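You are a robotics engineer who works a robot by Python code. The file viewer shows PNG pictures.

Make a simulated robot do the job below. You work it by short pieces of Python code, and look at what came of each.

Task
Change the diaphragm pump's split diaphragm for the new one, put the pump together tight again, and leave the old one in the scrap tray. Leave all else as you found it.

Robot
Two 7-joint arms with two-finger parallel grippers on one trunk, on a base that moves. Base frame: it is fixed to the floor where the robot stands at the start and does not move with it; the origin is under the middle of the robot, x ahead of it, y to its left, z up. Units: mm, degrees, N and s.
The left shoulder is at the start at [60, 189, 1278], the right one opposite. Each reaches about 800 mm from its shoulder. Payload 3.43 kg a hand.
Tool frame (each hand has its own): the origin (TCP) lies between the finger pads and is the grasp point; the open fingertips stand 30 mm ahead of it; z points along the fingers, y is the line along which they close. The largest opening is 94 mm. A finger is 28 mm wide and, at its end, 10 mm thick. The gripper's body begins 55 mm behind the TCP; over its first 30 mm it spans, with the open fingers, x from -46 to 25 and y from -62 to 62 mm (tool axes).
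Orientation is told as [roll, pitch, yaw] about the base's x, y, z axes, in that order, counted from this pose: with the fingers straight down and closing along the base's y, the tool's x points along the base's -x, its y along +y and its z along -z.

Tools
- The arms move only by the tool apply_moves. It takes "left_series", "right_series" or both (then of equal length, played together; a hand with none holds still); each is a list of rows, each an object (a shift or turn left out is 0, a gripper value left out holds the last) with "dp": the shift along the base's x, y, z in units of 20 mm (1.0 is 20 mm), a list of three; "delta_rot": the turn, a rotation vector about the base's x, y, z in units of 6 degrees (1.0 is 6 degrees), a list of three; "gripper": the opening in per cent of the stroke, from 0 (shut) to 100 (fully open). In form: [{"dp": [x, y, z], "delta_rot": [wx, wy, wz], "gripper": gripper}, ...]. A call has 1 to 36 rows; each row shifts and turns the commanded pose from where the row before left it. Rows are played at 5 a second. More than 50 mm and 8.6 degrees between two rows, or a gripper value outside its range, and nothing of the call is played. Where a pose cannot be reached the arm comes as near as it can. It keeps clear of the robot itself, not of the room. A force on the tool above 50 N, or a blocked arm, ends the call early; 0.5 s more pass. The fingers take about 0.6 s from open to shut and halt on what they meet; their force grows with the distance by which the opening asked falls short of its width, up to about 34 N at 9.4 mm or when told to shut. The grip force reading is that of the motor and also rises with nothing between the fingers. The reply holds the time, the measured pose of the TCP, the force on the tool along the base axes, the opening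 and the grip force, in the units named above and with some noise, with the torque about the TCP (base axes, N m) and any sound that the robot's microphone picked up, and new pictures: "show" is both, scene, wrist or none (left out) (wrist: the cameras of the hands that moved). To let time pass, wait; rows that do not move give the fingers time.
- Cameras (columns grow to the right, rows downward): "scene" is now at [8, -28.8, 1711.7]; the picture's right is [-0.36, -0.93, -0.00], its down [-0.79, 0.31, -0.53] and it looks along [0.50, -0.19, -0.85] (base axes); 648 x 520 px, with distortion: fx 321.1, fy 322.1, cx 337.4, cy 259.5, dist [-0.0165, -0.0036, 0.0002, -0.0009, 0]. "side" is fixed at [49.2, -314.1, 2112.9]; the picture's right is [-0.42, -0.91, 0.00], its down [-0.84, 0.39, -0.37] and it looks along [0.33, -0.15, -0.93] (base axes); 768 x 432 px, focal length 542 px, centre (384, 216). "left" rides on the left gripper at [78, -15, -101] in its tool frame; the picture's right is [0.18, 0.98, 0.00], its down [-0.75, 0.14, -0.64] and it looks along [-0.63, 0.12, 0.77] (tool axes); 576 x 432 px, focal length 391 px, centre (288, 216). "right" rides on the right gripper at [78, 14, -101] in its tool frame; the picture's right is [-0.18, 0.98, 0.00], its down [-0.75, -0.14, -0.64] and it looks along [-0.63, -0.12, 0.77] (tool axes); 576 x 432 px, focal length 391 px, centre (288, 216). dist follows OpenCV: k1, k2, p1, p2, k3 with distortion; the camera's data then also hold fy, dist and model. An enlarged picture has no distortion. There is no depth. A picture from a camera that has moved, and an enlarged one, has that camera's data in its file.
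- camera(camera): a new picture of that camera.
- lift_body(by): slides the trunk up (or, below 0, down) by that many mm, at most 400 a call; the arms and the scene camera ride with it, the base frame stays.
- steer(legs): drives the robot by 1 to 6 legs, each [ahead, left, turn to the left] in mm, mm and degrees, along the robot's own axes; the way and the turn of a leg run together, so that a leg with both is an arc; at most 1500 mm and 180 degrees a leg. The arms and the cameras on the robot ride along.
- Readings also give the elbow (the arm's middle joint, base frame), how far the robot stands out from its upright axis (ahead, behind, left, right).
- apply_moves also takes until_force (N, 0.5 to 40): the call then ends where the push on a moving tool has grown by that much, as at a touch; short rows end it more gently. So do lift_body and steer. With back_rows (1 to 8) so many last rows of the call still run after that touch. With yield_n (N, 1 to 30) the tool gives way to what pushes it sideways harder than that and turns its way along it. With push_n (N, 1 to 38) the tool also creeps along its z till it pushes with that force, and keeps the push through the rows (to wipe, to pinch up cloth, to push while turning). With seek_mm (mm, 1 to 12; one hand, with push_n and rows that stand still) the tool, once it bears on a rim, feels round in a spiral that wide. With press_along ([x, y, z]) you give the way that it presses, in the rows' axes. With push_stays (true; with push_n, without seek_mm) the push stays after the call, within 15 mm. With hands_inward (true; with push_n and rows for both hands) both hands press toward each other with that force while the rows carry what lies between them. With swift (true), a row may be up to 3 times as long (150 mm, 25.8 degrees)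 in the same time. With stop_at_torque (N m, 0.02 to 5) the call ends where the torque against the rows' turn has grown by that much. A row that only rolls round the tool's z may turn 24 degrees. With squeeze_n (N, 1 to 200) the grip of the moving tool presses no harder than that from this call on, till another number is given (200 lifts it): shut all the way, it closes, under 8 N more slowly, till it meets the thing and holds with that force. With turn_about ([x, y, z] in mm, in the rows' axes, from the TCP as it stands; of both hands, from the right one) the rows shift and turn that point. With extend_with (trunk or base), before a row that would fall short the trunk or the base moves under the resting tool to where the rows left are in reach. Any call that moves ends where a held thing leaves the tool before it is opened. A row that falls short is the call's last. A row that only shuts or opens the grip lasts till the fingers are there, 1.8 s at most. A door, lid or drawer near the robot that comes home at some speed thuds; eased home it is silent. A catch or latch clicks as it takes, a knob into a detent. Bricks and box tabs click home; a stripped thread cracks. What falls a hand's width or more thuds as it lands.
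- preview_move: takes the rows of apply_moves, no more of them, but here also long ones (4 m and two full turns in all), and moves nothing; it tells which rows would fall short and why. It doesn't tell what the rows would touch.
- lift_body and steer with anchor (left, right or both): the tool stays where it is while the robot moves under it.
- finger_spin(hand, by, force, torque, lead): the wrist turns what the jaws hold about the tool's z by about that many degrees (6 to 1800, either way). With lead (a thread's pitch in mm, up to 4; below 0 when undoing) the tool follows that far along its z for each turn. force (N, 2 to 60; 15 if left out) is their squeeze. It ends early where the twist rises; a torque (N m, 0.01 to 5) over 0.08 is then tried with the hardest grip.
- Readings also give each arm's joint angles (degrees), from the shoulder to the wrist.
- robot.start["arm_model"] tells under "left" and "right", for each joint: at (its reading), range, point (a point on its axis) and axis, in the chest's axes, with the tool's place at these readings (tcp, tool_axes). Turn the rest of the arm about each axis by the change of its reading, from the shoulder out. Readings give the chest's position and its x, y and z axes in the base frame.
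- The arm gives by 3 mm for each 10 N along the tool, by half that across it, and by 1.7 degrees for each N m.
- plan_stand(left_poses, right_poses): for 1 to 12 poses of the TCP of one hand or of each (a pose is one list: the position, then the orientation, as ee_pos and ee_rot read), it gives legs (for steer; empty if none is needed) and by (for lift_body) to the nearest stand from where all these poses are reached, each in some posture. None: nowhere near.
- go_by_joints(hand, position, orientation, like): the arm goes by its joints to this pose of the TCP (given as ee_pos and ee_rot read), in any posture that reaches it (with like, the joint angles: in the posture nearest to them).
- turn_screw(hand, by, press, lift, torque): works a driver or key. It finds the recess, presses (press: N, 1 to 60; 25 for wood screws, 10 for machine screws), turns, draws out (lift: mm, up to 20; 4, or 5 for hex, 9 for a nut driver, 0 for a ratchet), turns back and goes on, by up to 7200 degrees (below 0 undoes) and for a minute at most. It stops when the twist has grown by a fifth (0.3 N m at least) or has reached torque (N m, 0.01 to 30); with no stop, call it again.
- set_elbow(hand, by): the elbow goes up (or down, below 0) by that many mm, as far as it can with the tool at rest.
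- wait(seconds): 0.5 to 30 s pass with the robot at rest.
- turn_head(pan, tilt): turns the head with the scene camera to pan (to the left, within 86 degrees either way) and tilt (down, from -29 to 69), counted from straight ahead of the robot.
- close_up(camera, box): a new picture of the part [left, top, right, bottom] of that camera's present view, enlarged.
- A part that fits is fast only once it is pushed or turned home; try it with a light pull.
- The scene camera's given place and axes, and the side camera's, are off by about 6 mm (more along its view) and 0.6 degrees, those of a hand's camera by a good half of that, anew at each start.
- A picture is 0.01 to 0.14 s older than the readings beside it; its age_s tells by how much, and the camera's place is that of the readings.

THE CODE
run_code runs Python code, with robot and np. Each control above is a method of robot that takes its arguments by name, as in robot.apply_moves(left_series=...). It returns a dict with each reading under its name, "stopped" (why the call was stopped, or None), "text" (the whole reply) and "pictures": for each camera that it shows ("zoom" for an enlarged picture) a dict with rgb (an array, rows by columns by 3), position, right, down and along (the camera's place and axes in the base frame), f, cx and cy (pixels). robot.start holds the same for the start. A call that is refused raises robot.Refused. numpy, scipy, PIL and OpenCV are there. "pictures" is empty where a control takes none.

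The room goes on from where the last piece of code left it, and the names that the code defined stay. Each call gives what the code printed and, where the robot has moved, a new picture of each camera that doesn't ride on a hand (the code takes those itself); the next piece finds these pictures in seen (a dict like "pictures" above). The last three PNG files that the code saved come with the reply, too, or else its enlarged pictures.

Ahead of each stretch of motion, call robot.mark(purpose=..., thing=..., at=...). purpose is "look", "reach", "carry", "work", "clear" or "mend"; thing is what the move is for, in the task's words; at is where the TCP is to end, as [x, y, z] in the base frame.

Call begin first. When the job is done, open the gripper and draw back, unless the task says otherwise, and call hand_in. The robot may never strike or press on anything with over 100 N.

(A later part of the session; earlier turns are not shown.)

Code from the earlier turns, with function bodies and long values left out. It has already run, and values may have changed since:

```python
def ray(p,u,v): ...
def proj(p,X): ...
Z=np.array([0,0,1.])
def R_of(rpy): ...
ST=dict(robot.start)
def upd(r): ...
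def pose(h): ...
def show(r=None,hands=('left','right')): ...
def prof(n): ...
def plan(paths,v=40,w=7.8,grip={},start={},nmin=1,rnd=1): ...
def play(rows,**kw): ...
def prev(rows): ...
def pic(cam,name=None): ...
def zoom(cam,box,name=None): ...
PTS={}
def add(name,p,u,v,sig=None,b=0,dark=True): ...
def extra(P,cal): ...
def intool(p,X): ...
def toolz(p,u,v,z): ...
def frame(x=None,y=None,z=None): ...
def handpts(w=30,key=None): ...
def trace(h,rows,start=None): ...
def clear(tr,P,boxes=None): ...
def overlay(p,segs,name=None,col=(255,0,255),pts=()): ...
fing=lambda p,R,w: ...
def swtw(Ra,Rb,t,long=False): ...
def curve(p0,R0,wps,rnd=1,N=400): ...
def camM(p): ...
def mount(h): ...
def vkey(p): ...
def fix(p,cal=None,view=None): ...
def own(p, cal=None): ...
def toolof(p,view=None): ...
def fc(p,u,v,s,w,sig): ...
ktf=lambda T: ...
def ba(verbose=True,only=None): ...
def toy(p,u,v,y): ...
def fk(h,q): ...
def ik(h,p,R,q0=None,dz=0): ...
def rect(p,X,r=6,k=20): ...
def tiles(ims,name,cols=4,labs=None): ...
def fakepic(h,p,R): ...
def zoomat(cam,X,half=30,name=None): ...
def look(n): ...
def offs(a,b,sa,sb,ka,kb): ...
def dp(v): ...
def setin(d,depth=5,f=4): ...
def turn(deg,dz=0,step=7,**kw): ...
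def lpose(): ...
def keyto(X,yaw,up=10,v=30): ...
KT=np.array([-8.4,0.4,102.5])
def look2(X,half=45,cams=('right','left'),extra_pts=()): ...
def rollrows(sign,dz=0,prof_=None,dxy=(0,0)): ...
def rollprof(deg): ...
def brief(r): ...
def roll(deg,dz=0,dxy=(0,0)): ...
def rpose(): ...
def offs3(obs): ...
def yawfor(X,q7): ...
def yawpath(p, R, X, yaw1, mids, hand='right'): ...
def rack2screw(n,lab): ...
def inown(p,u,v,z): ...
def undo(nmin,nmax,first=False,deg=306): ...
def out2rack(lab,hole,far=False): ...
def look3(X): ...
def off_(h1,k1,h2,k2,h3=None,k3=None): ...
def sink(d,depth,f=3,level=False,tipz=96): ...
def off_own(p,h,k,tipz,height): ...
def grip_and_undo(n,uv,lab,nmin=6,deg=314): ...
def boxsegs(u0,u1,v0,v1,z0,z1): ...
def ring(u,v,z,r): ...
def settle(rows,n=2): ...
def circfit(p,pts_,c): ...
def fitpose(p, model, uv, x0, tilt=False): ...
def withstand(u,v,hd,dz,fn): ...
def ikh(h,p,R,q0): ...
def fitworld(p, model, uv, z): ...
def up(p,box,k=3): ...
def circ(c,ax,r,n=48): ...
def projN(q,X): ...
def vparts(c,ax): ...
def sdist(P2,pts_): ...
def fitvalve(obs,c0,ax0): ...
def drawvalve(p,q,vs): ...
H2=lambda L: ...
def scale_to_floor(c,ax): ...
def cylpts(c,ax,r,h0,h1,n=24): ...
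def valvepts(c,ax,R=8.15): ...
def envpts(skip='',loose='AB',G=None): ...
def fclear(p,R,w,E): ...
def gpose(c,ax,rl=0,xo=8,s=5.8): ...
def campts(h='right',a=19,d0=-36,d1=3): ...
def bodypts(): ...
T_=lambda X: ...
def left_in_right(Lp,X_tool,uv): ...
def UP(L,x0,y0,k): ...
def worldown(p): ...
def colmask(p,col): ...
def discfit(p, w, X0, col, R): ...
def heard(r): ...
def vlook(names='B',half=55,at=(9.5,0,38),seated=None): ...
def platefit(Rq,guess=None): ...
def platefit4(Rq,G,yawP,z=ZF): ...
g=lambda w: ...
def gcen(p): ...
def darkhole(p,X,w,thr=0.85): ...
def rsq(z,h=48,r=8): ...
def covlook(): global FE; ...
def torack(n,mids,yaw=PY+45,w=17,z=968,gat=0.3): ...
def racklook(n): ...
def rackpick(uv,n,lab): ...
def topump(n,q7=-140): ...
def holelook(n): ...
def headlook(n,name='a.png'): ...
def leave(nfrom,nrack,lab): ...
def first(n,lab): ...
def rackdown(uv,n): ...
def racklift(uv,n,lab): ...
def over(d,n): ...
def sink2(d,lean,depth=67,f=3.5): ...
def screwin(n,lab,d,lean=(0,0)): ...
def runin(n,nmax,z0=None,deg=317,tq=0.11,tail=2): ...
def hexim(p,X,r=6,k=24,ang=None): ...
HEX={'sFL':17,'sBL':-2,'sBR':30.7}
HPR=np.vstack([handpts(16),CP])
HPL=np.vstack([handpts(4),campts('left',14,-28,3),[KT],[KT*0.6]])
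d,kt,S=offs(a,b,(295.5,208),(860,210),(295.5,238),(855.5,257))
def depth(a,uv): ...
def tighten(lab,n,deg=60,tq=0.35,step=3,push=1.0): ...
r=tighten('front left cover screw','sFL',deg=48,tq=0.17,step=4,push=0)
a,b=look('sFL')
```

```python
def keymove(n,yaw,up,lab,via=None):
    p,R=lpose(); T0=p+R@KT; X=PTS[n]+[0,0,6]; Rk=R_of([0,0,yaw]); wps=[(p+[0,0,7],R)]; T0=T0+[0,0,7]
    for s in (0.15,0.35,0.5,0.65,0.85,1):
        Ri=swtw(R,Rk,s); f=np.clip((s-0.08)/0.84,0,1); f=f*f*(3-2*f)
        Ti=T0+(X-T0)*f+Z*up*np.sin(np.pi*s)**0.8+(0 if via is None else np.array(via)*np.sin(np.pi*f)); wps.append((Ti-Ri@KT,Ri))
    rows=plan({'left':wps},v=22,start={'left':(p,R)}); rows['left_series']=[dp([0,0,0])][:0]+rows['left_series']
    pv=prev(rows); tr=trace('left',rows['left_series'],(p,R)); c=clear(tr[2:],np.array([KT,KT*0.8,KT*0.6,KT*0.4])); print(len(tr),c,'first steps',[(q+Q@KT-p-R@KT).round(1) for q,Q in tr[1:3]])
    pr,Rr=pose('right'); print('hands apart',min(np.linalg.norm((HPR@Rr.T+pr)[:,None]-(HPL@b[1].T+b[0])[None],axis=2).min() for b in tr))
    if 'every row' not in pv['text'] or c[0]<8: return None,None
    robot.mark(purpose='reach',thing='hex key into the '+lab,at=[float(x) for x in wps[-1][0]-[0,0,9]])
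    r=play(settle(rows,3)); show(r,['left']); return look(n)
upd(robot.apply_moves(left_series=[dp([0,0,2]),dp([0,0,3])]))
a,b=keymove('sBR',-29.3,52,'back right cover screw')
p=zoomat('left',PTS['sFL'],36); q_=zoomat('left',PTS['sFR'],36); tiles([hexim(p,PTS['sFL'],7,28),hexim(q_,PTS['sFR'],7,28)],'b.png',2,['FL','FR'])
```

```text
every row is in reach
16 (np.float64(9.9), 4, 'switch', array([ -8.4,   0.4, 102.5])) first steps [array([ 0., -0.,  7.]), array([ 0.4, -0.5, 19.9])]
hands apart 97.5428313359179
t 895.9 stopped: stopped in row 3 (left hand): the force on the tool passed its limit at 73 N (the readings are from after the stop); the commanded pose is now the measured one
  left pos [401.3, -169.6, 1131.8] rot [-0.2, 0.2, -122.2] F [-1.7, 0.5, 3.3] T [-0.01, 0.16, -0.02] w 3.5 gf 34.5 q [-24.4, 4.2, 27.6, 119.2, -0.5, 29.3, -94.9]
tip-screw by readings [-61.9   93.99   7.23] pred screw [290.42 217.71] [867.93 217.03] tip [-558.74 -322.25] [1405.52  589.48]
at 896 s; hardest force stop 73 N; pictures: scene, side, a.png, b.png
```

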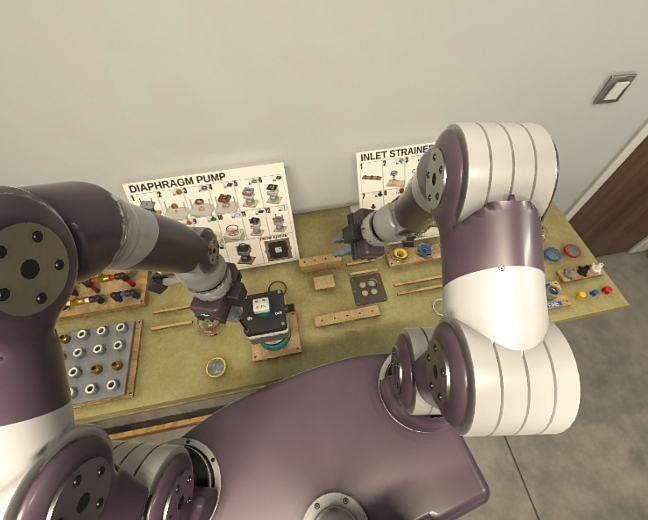

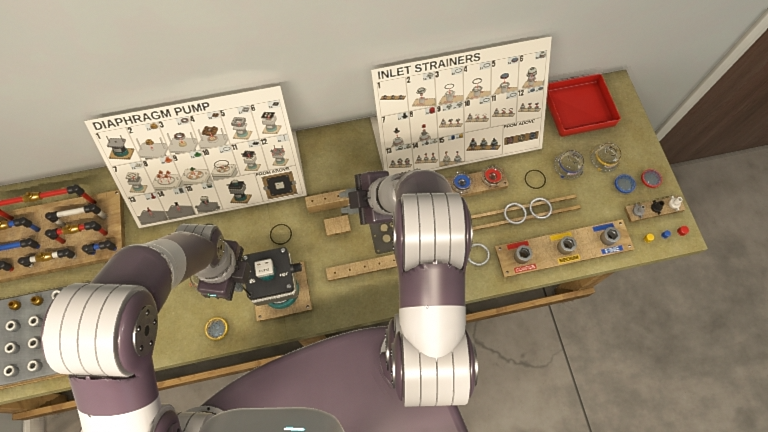

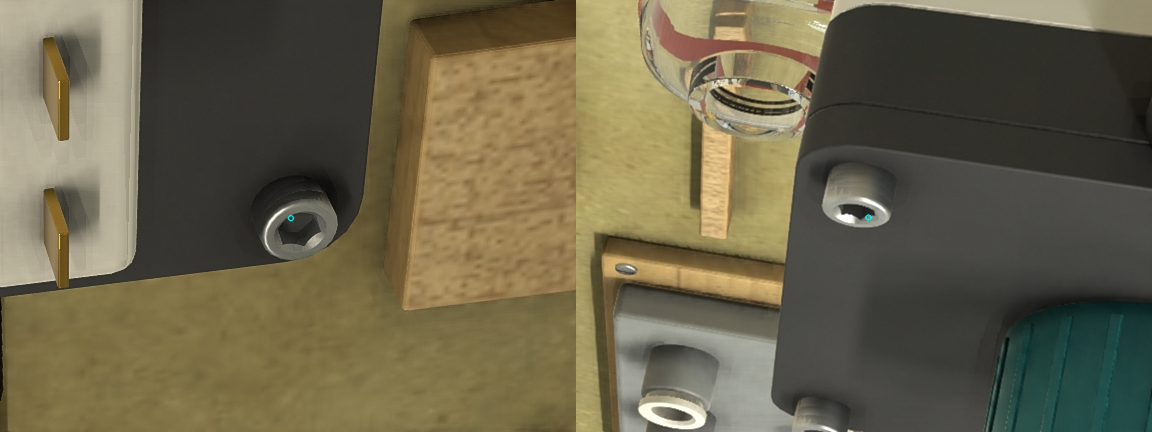

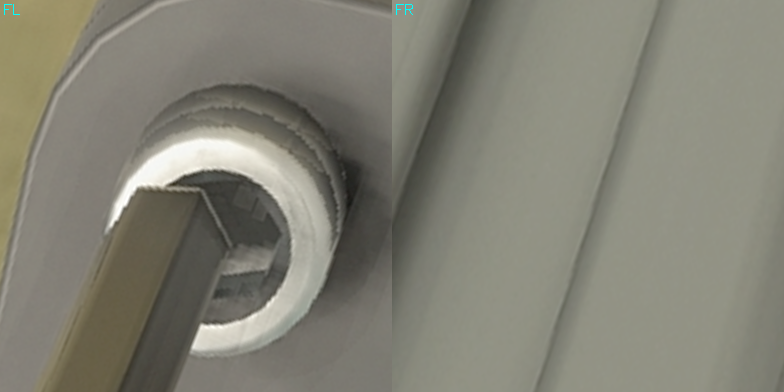

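```python
print(r['text'])
a,b=look('sFL'); Lk=pic('left','l_z.png'); p,R=pose('left')
c=zoomat('right',p+R@np.array([-8,0,55]),90,'r_z.png')
```

```text
t: 894.3
left_ee_pos: [402.6, -169.5, 1122.9]
left_ee_rot: [0.2, 0.2, -124.0]
left_force: [0.0, -0.7, -0.2]
left_wrist_torque: [0.02, 0.03, 0.1]
left_width: 3.2
left_finger_force: 33.8
left_joint angles: [-24.3, 4.8, 28.5, 119.3, -0.3, 27.0, -96.7]
left_elbow: [262.9, -98.5, 1552.0]
right_ee_pos: [460.4, -438.3, 1119.7]
right_ee_rot: [-25.1, -28.4, 85.1]
right_force: [0.2, 0.1, 0.2]
right_wrist_torque: [0.0, 0.02, 0.0]
right_width: 20.2
right_finger_force: 0.0
right_joint angles: [20.5, -14.4, 64.5, 103.0, 77.4, 33.6, -171.4]
right_elbow: [226.0, -457.2, 1510.2]
left joints allow a turn about the tool's z of: [70.0, -270.0]
trunk travel left (down, up): [-853.0, 137.0]
robot x, y, heading: [76.1, -226.2, -2.8]
stands out: [425.0, 252.0, 275.0, 331.0]
chest position: [78.5, -226.4, 1281.7]
chest axes: [[0.9989, -0.0472, -0.001], [0.0472, 0.9989, 0.0004], [0.001, -0.0004, 1.0]]
head pan, tilt: [-21.1, 57.7]
stopped in row 6 (left hand): the torque grew by the amount asked; the commanded pose is now the measured one
tip-screw by readings [-0.8  -1.61  6.93] pred screw [289.5  221.84] [864.89 217.15] tip [287.26 271.75] [865.52 259.48]
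at 896 s; pictures: a.png, l_z.png, r_z.png
```

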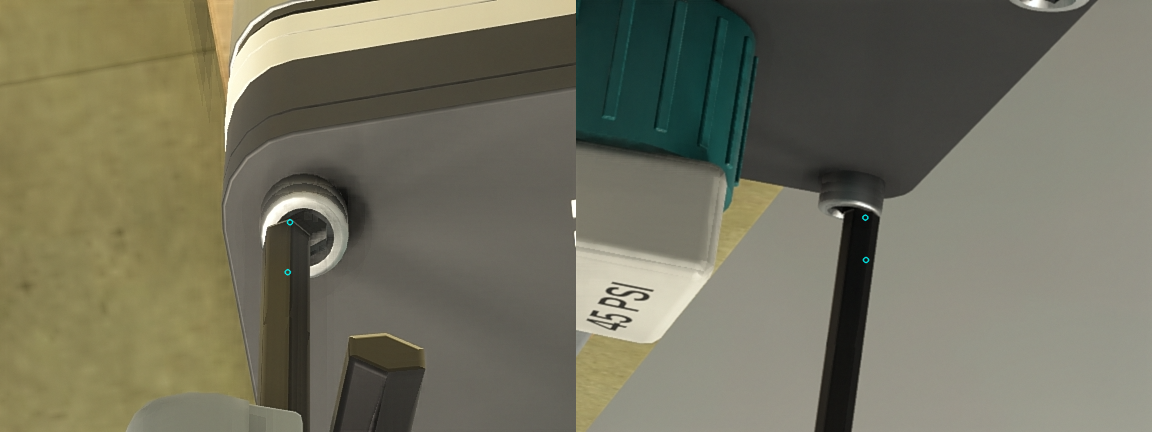

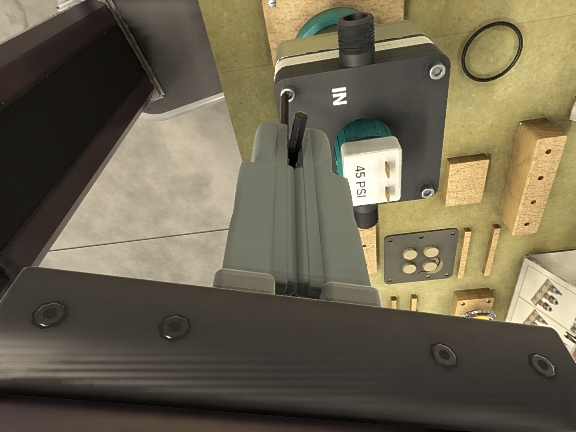

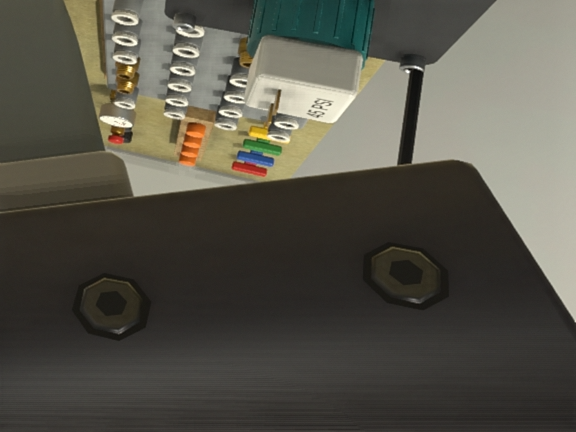

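```python
print([l for l in ST['text'].split('\n') if 'heard' in l or 'stopped' in l])
robot.mark(purpose='mend',thing='hex key, slipped in the fingers',at=[401,-170,1139])
r=upd(robot.apply_moves(left_series=[dp([0,0,1.5]),dp([0,0,2.5]),dp([0,0,3]),{},{}],until_force=8)); show(r,['left']); heard(r)
a,b=look('sFL'); k=zoom('left',[250,80,346,152],'b.png')
```

```text
['stopped in row 3 (left hand): the force on the tool passed its limit at 73 N (the readings are from after the stop); the commanded pose is now the measured one']
t 897.1 stopped: None
  left pos [400.9, -169.5, 1136.6] rot [-0.1, 0.3, -122.2] F [0.5, 0.0, 0.1] T [-0.02, -0.02, -0.01] w 3.5 gf 33.7 q [-24.6, 3.3, 26.9, 119.4, -0.6, 30.5, -94.5]
tip-screw by readings [-0.79 -1.38 11.78] pred screw [290.48 221.5 ] [868.53 219.31] tip [287.19 289.62] [864.76 294.31]
at 897 s; pictures: scene, side, a.png, b.png
```

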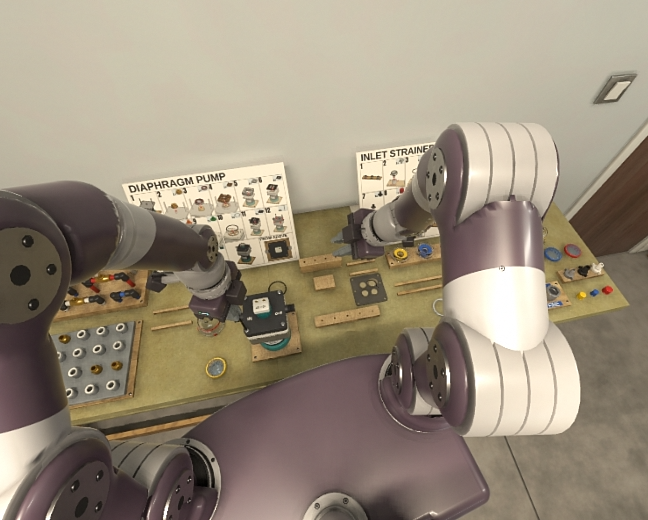

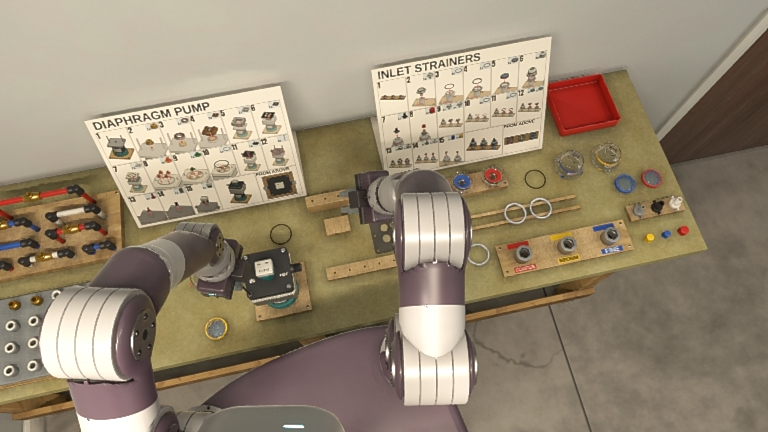

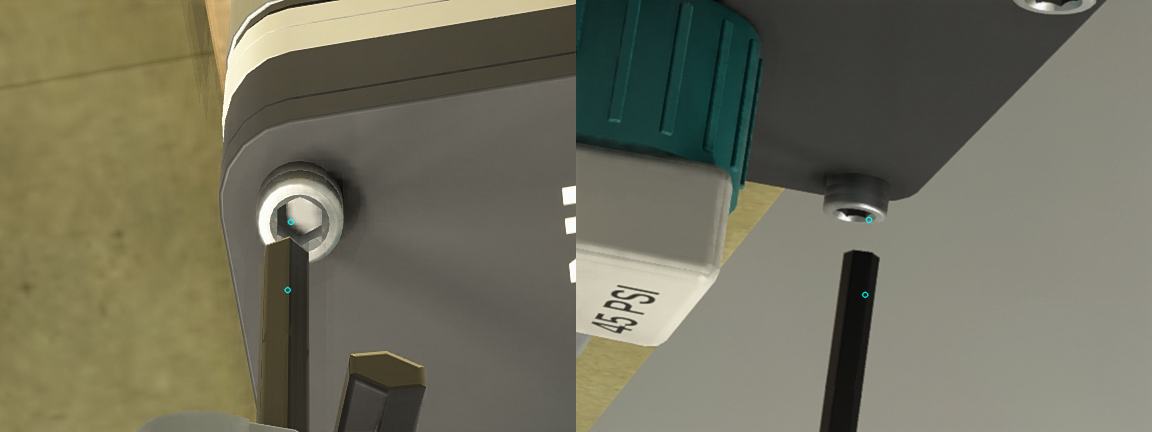

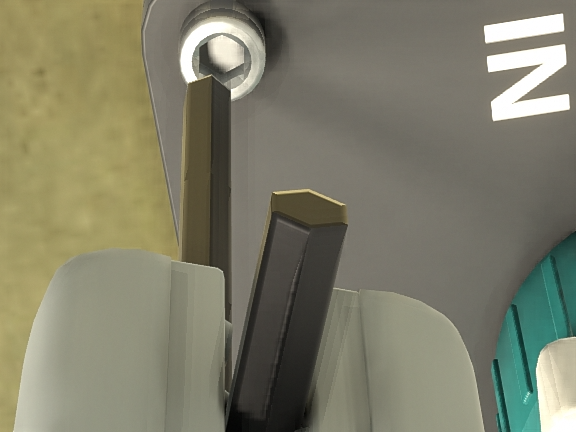

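```python
d,kt,S=offs(a,b,(300,219),(854,211),(286,260),(861,255))
print('own-camera tip at z',[inown(a,286,260,z).round(2) for z in(107,108.5,110)])
print('short arm end',[inown(k,310,208,z).round(2) for z in(13,15,17)])
p,R=pose('left'); ql=fix(b)
# axis of the key from the right camera: two points on its centre line
for uv in[(861-576,255),(841-576,425)]:
    o,dd=ray(ql,*uv); n_=R[:,1]; X=o+dd*((p+R@np.array([0,0.6,0])-o)@n_)/(dd@n_); print((R.T@(X-p)).round(2))
tiles([hexim(a,S,7,28)],'b.png',1,['FL'])
```

```text
screw [ 399.36 -176.6  1022.84] [0.6, 0.6] tip [ 397.75 -177.22 1029.58] [0.5, 0.5] tip-screw [-1.61 -0.62  6.74] tip in tool [ -7.85   0.69 108.31]
own-camera tip at z [array([ -7.59,   0.12, 107.  ]), array([ -8.21,   0.23, 108.5 ]), array([ -8.83,   0.33, 110.  ])]
short arm end [array([26.53, -0.24, 13.  ]), array([25.62,  0.01, 15.  ]), array([24.71,  0.25, 17.  ])]
[ -6.07   0.6  108.06]
[-6.72  0.6  82.35]
at 897 s; pictures: b.png
```

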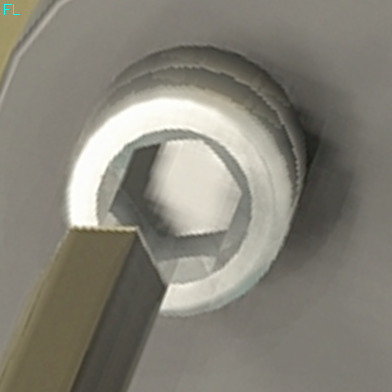

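```python
KT=np.array([-8.1,0.5,108.4])
def depth(a,uv):
    zs=np.arange(95,118,0.05); e=[np.linalg.norm(proj(own(a),[KT[0],KT[1],z])-uv) for z in zs]; print('key depth',round(KT[2]-zs[np.argmin(e)],2),'miss px',round(min(e),1))
a,b=keymove('sBR',-29.3,54,'back right cover screw')
q_=zoomat('right',PTS['sFR'],36); p_=zoomat('left',PTS['sBR'],36); tiles([hexim(q_,PTS['sFR'],7,28),hexim(p_,PTS['sBR'],7,28)],'b.png',2,['FR','BR'])
```

```text
every row is in reach
16 (np.float64(11.3), 13, 'pump', array([ -8.1,   0.5, 108.4])) first steps [array([ 0. , -0. ,  6.9]), array([ 0.4, -0.5, 20. ])]
hands apart 98.74361767631757
t 900.8 stopped: None
  left pos [451.6, -267.6, 1138.6] rot [0.1, 0.0, -29.1] F [0.4, -0.6, 0.0] T [-0.01, 0.02, -0.02] w 3.5 gf 33.7 q [-34.0, 18.5, 21.8, 100.1, -0.1, 39.5, 7.5]
tip-screw by readings [0.34 0.89 5.97] pred screw [291.22 221.45] [865.27 220.38] tip [301.18 247.82] [854.34 266.85]
at 901 s; pictures: scene, side, a.png, b.png
```

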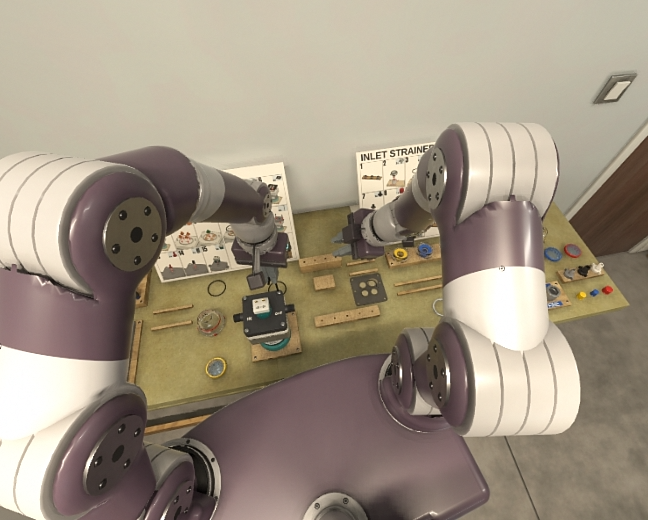

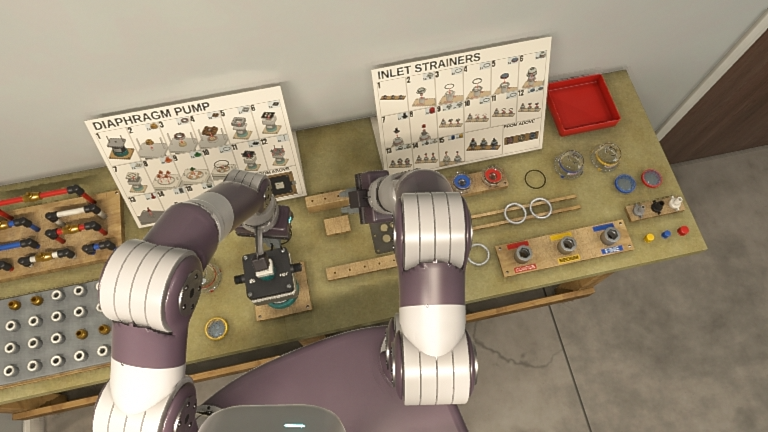

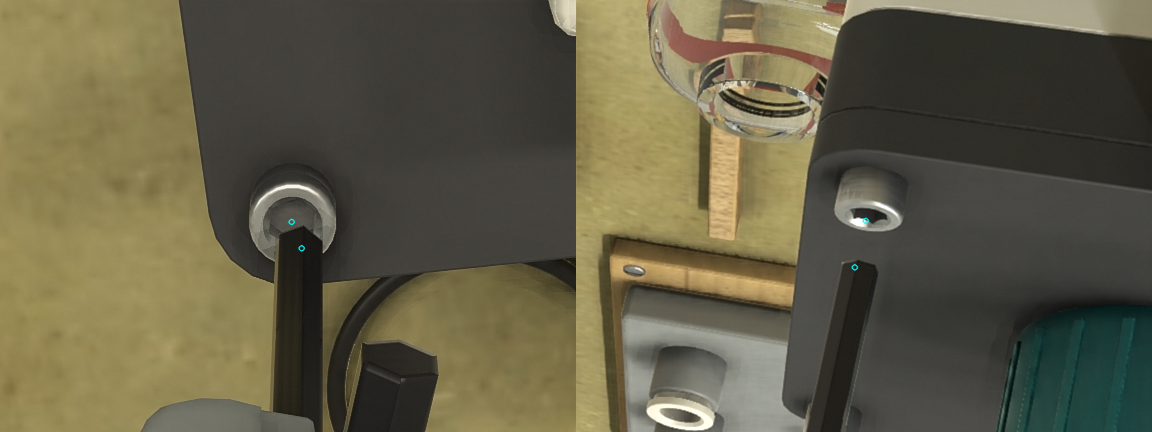

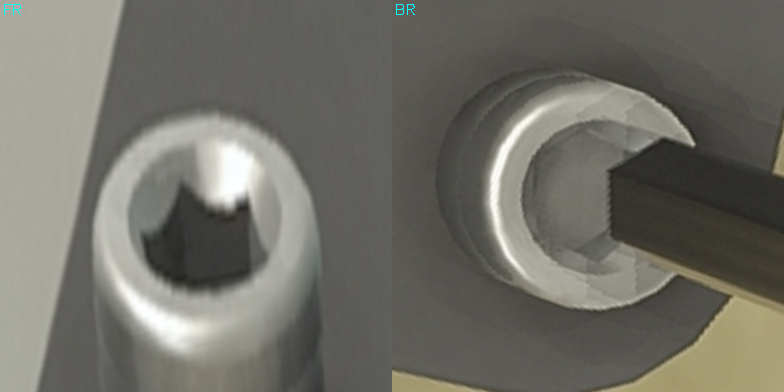

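```python
HEX['sFR']=-10
d,kt,S=offs(a,b,(292,224),(869,215),(300,247),(859,268))
r=setin(d,depth=4.5,f=3.5); heard(r); a,b=look('sBR')
```

```text
screw [ 459.18 -271.86 1022.69] [0.4, 0.4] tip [ 459.06 -270.94 1029.45] [0.2, 0.2] tip-screw [-0.12  0.91  6.76] tip in tool [ -7.78   0.29 108.22]
t 902.5 stopped: stopped in row 6 (left hand): the force on the tool changed by as much as was asked; the commanded pose now lies on the row's line, as far along as the tool got
  left pos [453.8, -269.3, 1130.9] rot [0.1, 0.0, -29.3] F [-0.7, 0.1, -0.1] T [0.02, -0.02, 0.0] w 3.5 gf 34.1 q [-34.1, 19.5, 22.1, 99.5, -0.1, 38.8, 7.6]
tip below top -0.06268032367086107
tip-screw by readings [ 1.84 -0.29 -0.74] pred screw [291.55 219.61] [866.86 220.97] tip [295.2 235.9] [852.34 213.63]
at 902 s; pictures: scene, side, a.png
```

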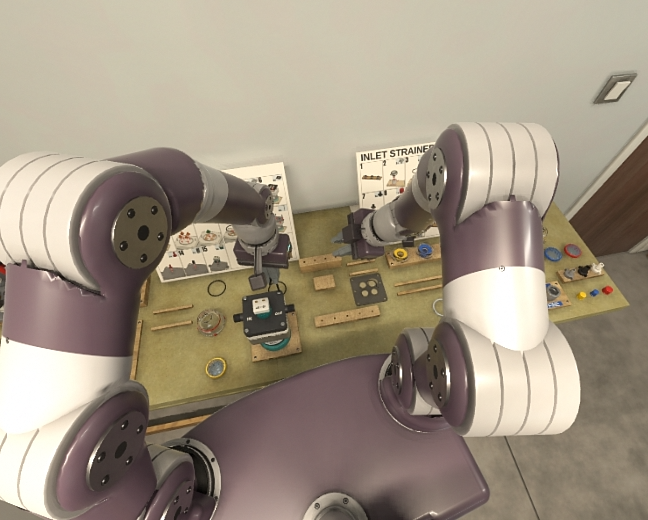

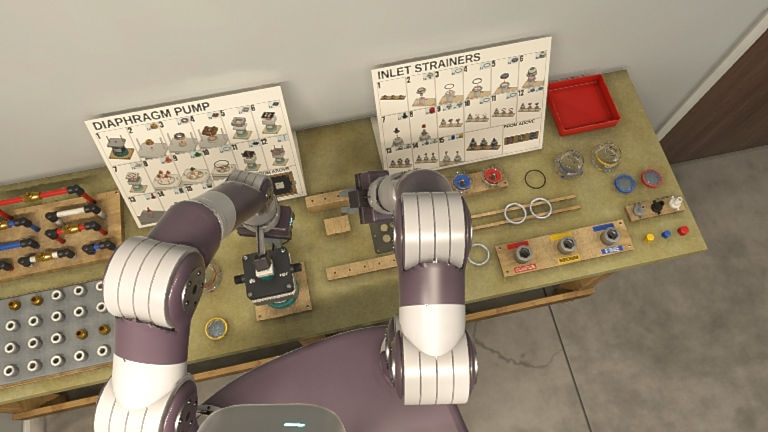

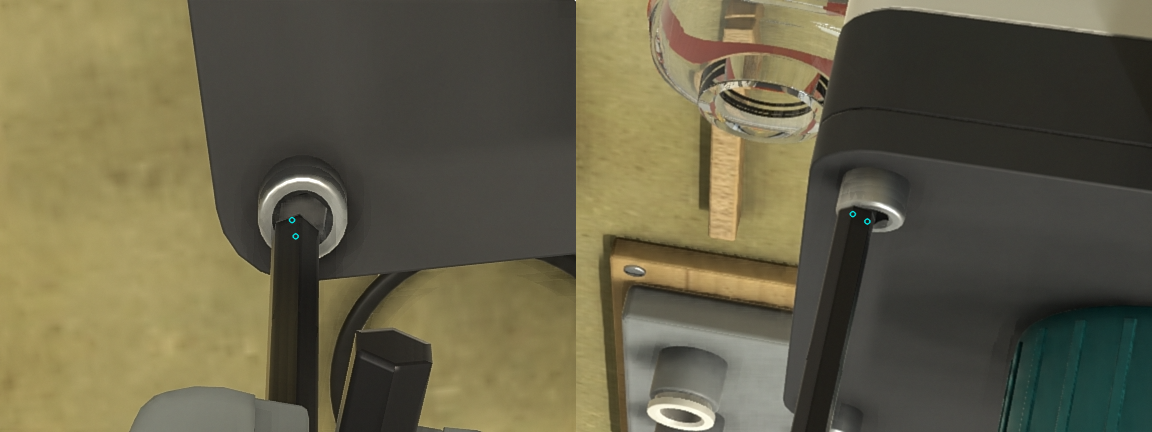

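```python
d,kt,S=offs(a,b,(302.5,218),(871,215),(295.5,235),(856,214))
def nudge(d,n):
    r=upd(robot.apply_moves(left_series=[dp([-d[0]*0.5,-d[1]*0.5,0.5]),dp([-d[0]*0.5,-d[1]*0.5,0.2]),{},{}])); return look(n)
a,b=nudge(d,'sBR')
```

```text
screw [ 459.34 -270.94 1022.13] [0.4, 0.4] tip [ 460.7  -272.01 1022.57] [0.2, 0.2] tip-screw [ 1.36 -1.08  0.45] tip in tool [ -7.86   0.45 108.4 ]
tip-screw by readings [-2.05  1.17  2.03] pred screw [290.28 220.88] [865.27 220.44] tip [295.02 205.64] [880.68 240.57]
at 903 s; pictures: scene, side, a.png
```

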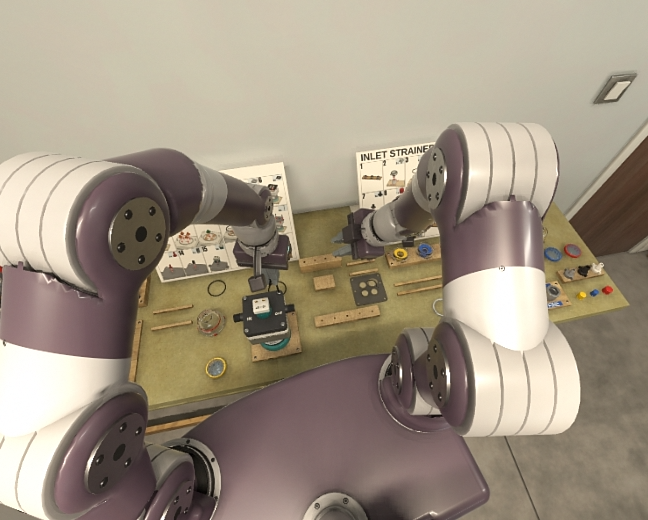

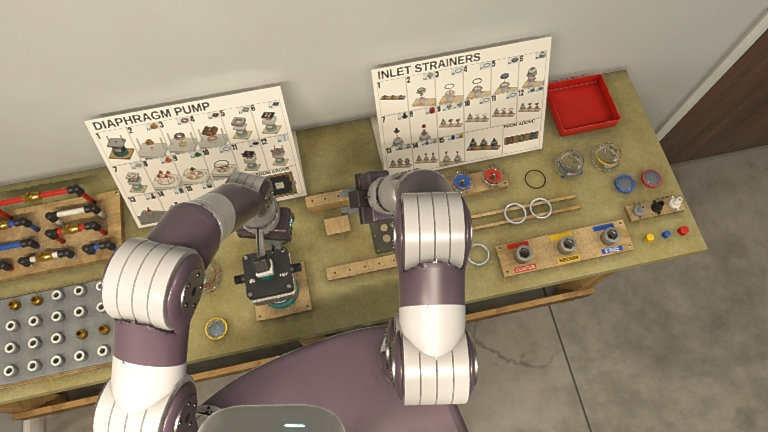

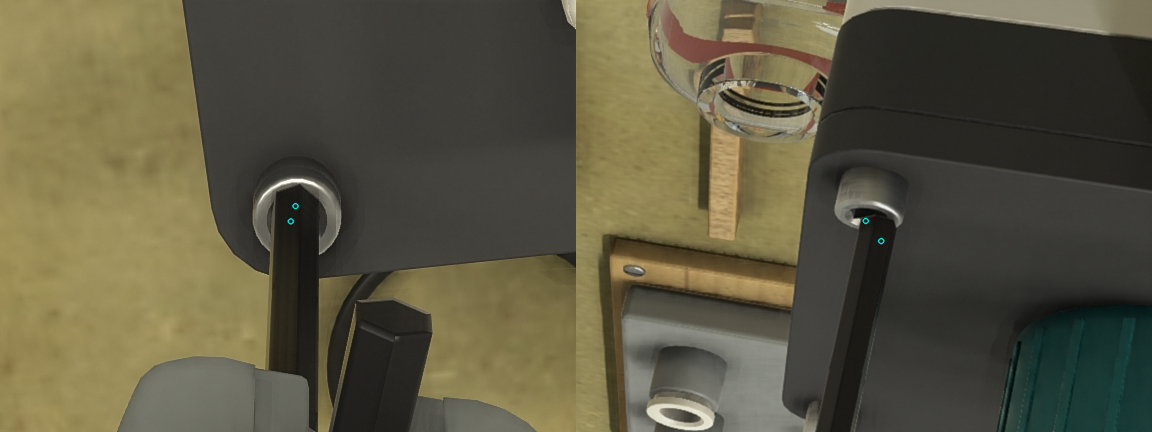

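```python
d,kt,S=offs(a,b,(297,218),(869.5,215),(295.5,204.5),(878,224))
rows=[dp([-d[0]*0.3,-d[1]*0.3,-0.7])]+[dp([0,0,-0.8])]*6
r=upd(robot.apply_moves(left_series=rows,until_force=3.5)); show(r,['left']); heard(r); a,b=look('sBR')
```

```text
screw [ 459.13 -271.24 1022.34] [0.3, 0.3] tip [ 457.77 -270.85 1023.22] [0.0, 0.0] tip-screw [-1.36  0.39  0.88] tip in tool [ -8.83   0.65 110.53]
t 904.5 stopped: stopped in row 4 (left hand): the force on the tool changed by as much as was asked; the commanded pose now lies on the row's line, as far along as the tool got
  left pos [450.7, -267.9, 1131.2] rot [0.1, 0.0, -29.2] F [0.4, 0.0, -0.9] T [0.01, -0.04, -0.01] w 3.5 gf 34.2 q [-34.0, 19.1, 22.3, 100.0, -0.1, 38.5, 7.5]
tip-screw by readings [0.73 1.38 0.32] pred screw [290.07 219.68] [866.82 221.36] tip [306.96 223.69] [862.04 228.32]
at 905 s; pictures: scene, side, a.png
```

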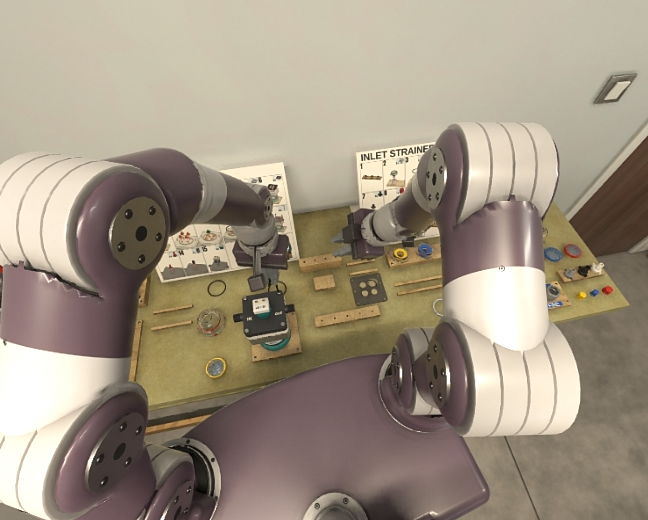

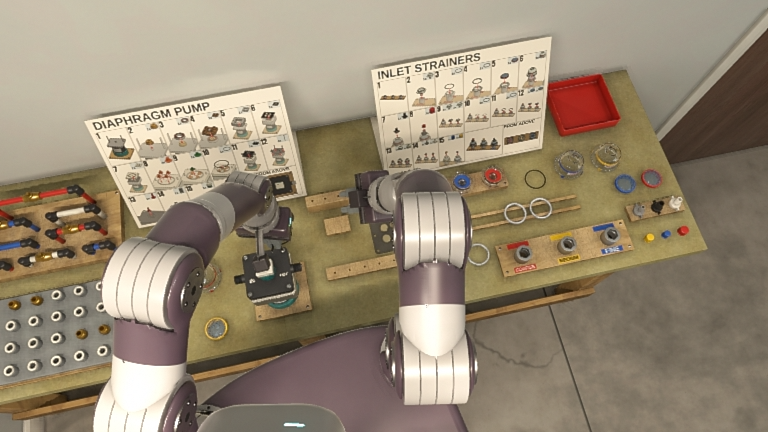

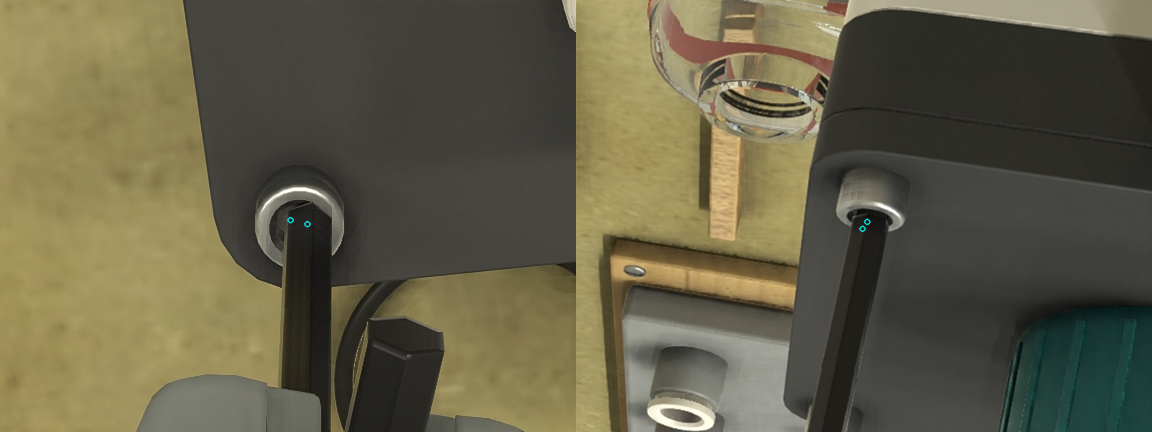

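```python
d,kt,S=offs(a,b,(299.5,227),(871,215),(307.5,223),(869,221))
rows=[dp([-d[0]*0.4,-d[1]*0.4,-0.3]),dp([-d[0]*0.4,-d[1]*0.4,-0.4]),dp([-d[0]*0.2,-d[1]*0.2,-0.5])]+[dp([0,0,-0.8])]*5
r=upd(robot.apply_moves(left_series=rows,until_force=5)); show(r,['left']); heard(r); a,b=look('sBR')
```

```text
screw [ 459.59 -271.28 1022.4 ] [0.7, 0.7] tip [ 459.62 -270.44 1022.73] [0.5, 0.5] tip-screw [0.03 0.84 0.33] tip in tool [ -7.94   0.37 109.31]
t 906.9 stopped: stopped in row 8 (left hand): the force on the tool changed by as much as was asked; the commanded pose now lies on the row's line, as far along as the tool got
  left pos [451.4, -269.4, 1128.5] rot [0.2, 0.0, -29.2] F [-0.2, 0.6, -0.8] T [0.03, 0.0, -0.01] w 3.5 gf 33.6 q [-34.2, 19.6, 22.4, 99.8, -0.1, 38.2, 7.7]
tip-screw by readings [-0.41  0.7  -2.33] pred screw [289.4  216.52] [866.16 220.1 ] tip [295.29 199.6 ] [874.01 206.04]
at 907 s; pictures: scene, side, a.png
```

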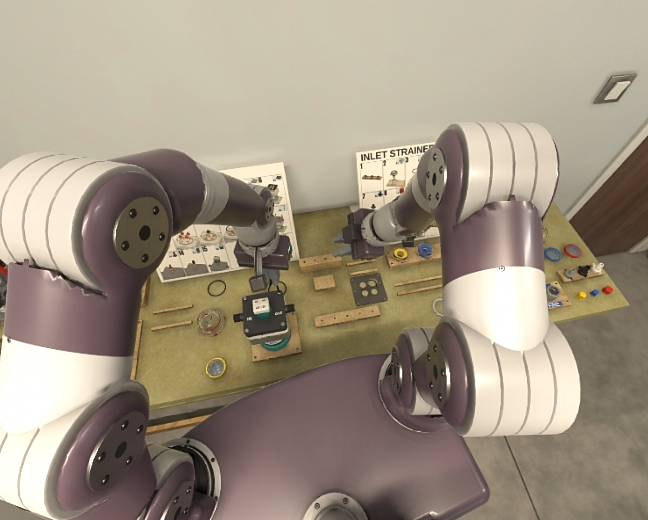

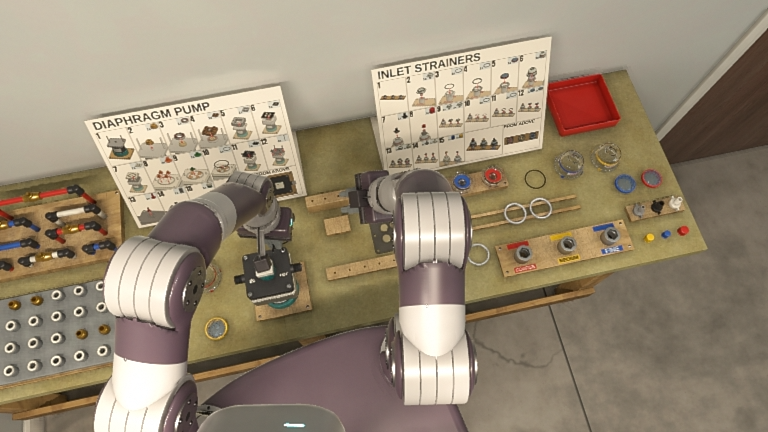

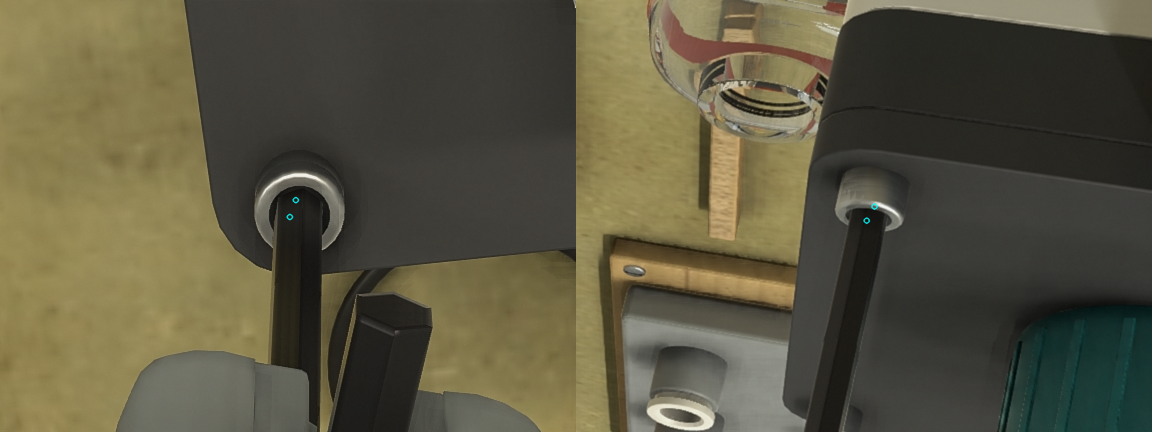

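```python
depth(a,(299,213))
def keyout():
    R=pose('left')[1]
    r=upd(robot.apply_moves(left_series=[{'delta_rot':[0,0,2.5/6]},{'delta_rot':[0,0,2.0/6]},{},{}],turn_about=(R@KT).tolist()))
    print('unloaded: F',r.get('left_mean force'),'T',r['left_wrist_torque'],'yaw',r['left_ee_rot'][2])
    r=upd(robot.apply_moves(left_series=[dp([0,0,1]),dp([0,0,1.5]),dp([0,0,2]),dp([0,0,2.5])],until_force=6)); show(r,['left']); return r
r=tighten('back right cover screw','sBR',deg=104,tq=0.45,step=4)
if r['stopped'] and 'torque' in r['stopped']: r=keyout()
a,b=look('sBR')
```

```text
key depth 2.95 miss px 4.0
turned 60.4 rot [0.2, 0.2, -89.6] F [0.2, 0.7, 0.6] T [-0.02, 0.04, 0.03] w 3.5 gf 34.1 stopped in row 18 (left hand): the torque grew by the amount asked; the commanded pose is now the measured one
unloaded: F [-0.05, 0.2, -0.27] T [0.05, 0.07, -0.03] yaw -85.1
t 915.5 stopped: None
  left pos [456.9, -262.5, 1136.1] rot [0.1, -0.2, -85.0] F [-0.2, 0.4, -0.4] T [0.01, -0.01, -0.02] w 3.5 gf 34.1 q [-33.0, 18.8, 22.3, 99.4, 0.0, 39.2, -49.4]
tip-screw by readings [ 0.75 -0.32  4.94] pred screw [288.61 220.99] [865.27 220.44] tip [295.53 247.97] [850.97 254.84]
at 916 s; pictures: scene, side, a.png
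```

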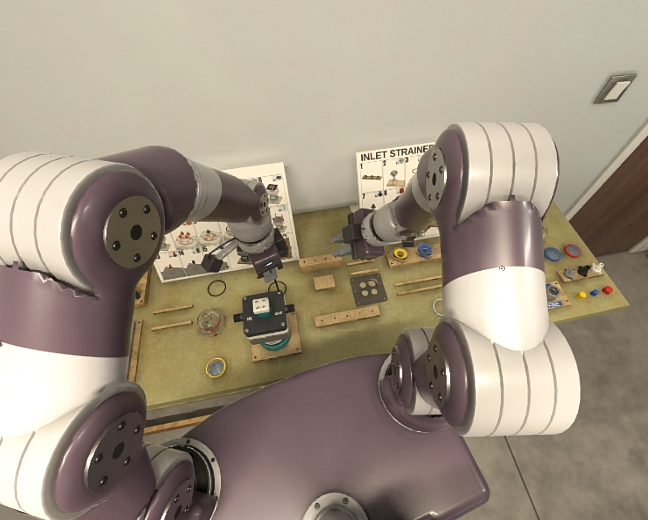

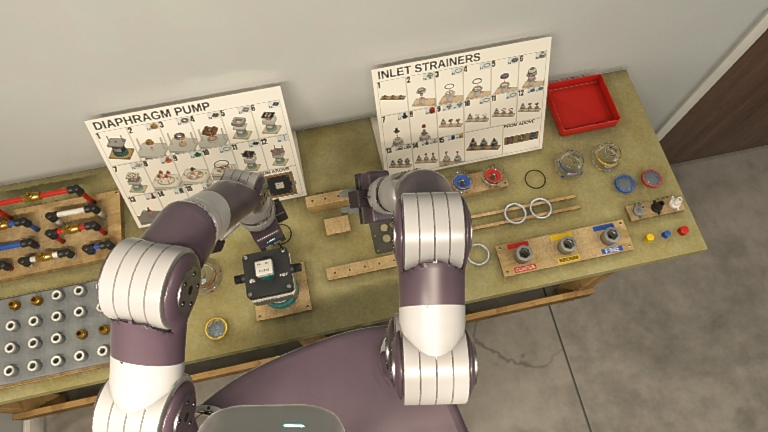

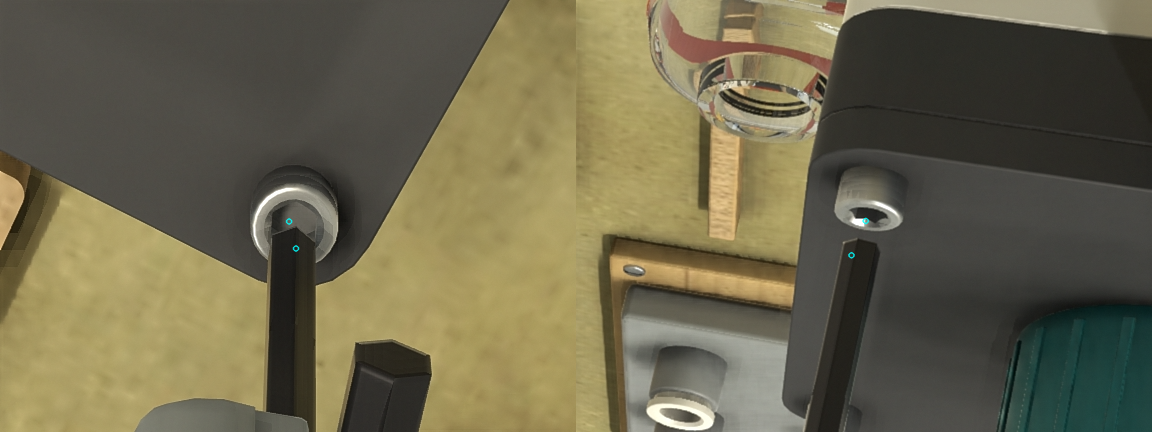

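```python
def keymove(n,yaw,up,lab,hover=4.5):
    p,R=lpose(); T0=p+R@KT; X=PTS[n]+[0,0,hover]; Rk=R_of([0,0,yaw]); wps=[]
    for s in (0.15,0.35,0.5,0.65,0.85,1):
        Ri=swtw(R,Rk,s); f=np.clip((s-0.08)/0.84,0,1); f=f*f*(3-2*f)
        Ti=T0+(X-T0)*f+Z*up*abs(np.sin(np.pi*s))**0.8; wps.append((Ti-Ri@KT,Ri))
    rows=plan({'left':wps},v=22,start={'left':(p,R)})
    pv=prev(rows); tr=trace('left',rows['left_series'],(p,R)); c=clear(tr,np.array([KT,KT*0.8,KT*0.6,KT*0.4])); print(len(tr),c)
    pr,Rr=pose('right'); print('hands apart',min(np.linalg.norm((HPR@Rr.T+pr)[:,None]-(HPL@b[1].T+b[0])[None],axis=2).min() for b in tr))
    if 'every row' not in pv['text'] or c[0]<7: return None,None
    robot.mark(purpose='reach',thing='hex key into the '+lab,at=[float(x) for x in wps[-1][0]-[0,0,8]])
    r=play(settle(rows,3)); show(r,['left']); return look(n)
a,b=keymove('sBL',-62,10,'back left cover screw')
```

```text
every row is in reach
8 (np.float64(9.6), 7, 'pump', array([ -8.1,   0.5, 108.4]))
hands apart 94.59926582306076
t 917.6 stopped: None
  left pos [473.9, -188.0, 1134.0] rot [0.1, 0.6, -62.2] F [-1.0, -0.6, 0.1] T [-0.03, -0.03, 0.04] w 3.5 gf 34.1 q [-21.9, 15.4, 23.9, 103.8, -0.8, 37.2, -37.0]
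tip-screw by readings [1.75 0.39 0.83] pred screw [289.46 217.98] [866.01 218.98] tip [307.2  229.85] [853.85 223.57]
at 918 s; pictures: scene, side, a.png
```

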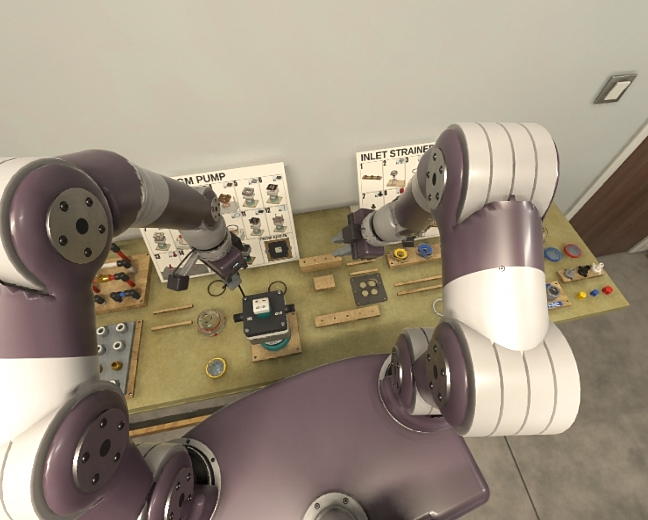

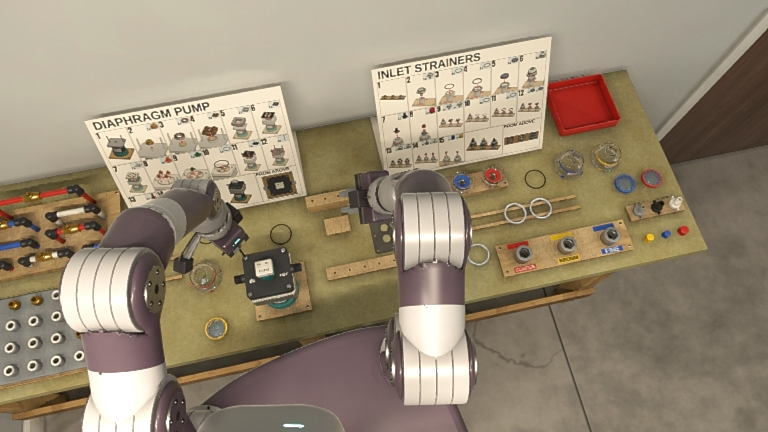

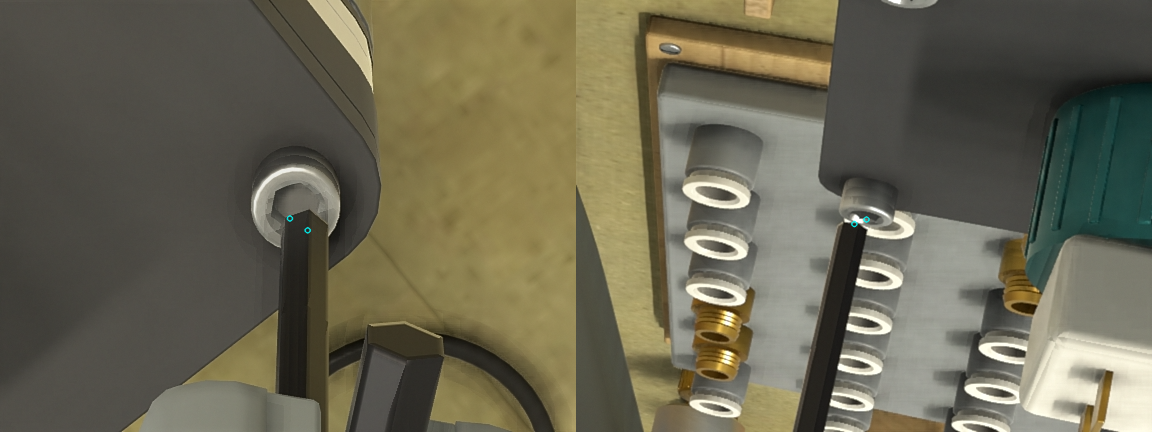

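```python
d,kt,S=offs(a,b,(295.5,207),(866,215),(306,230),(852,227))
def nudge(d,n,k=1.0,h=1.2):
    dz=-(d[2]-h); r=upd(robot.apply_moves(left_series=[dp([-d[0]*0.6*k,-d[1]*0.6*k,dz*0.5]),dp([-d[0]*0.4*k,-d[1]*0.4*k,dz*0.5]),{},{}])); return look(n)
a,b=nudge(d,'sBL',0.85)
```

```text
screw [ 476.39 -192.89 1022.12] [0.1, 0.1] tip [ 477.96 -193.26 1024.47] [0.2, 0.2] tip-screw [ 1.56 -0.37  2.35] tip in tool [ -8.05   0.53 107.85]
tip-screw by readings [-0.66 -0.53  3.97] pred screw [292.35 218.69] [866.23 218.76] tip [283.16 235.75] [865.02 241.73]
at 919 s; pictures: scene, side, a.png
```

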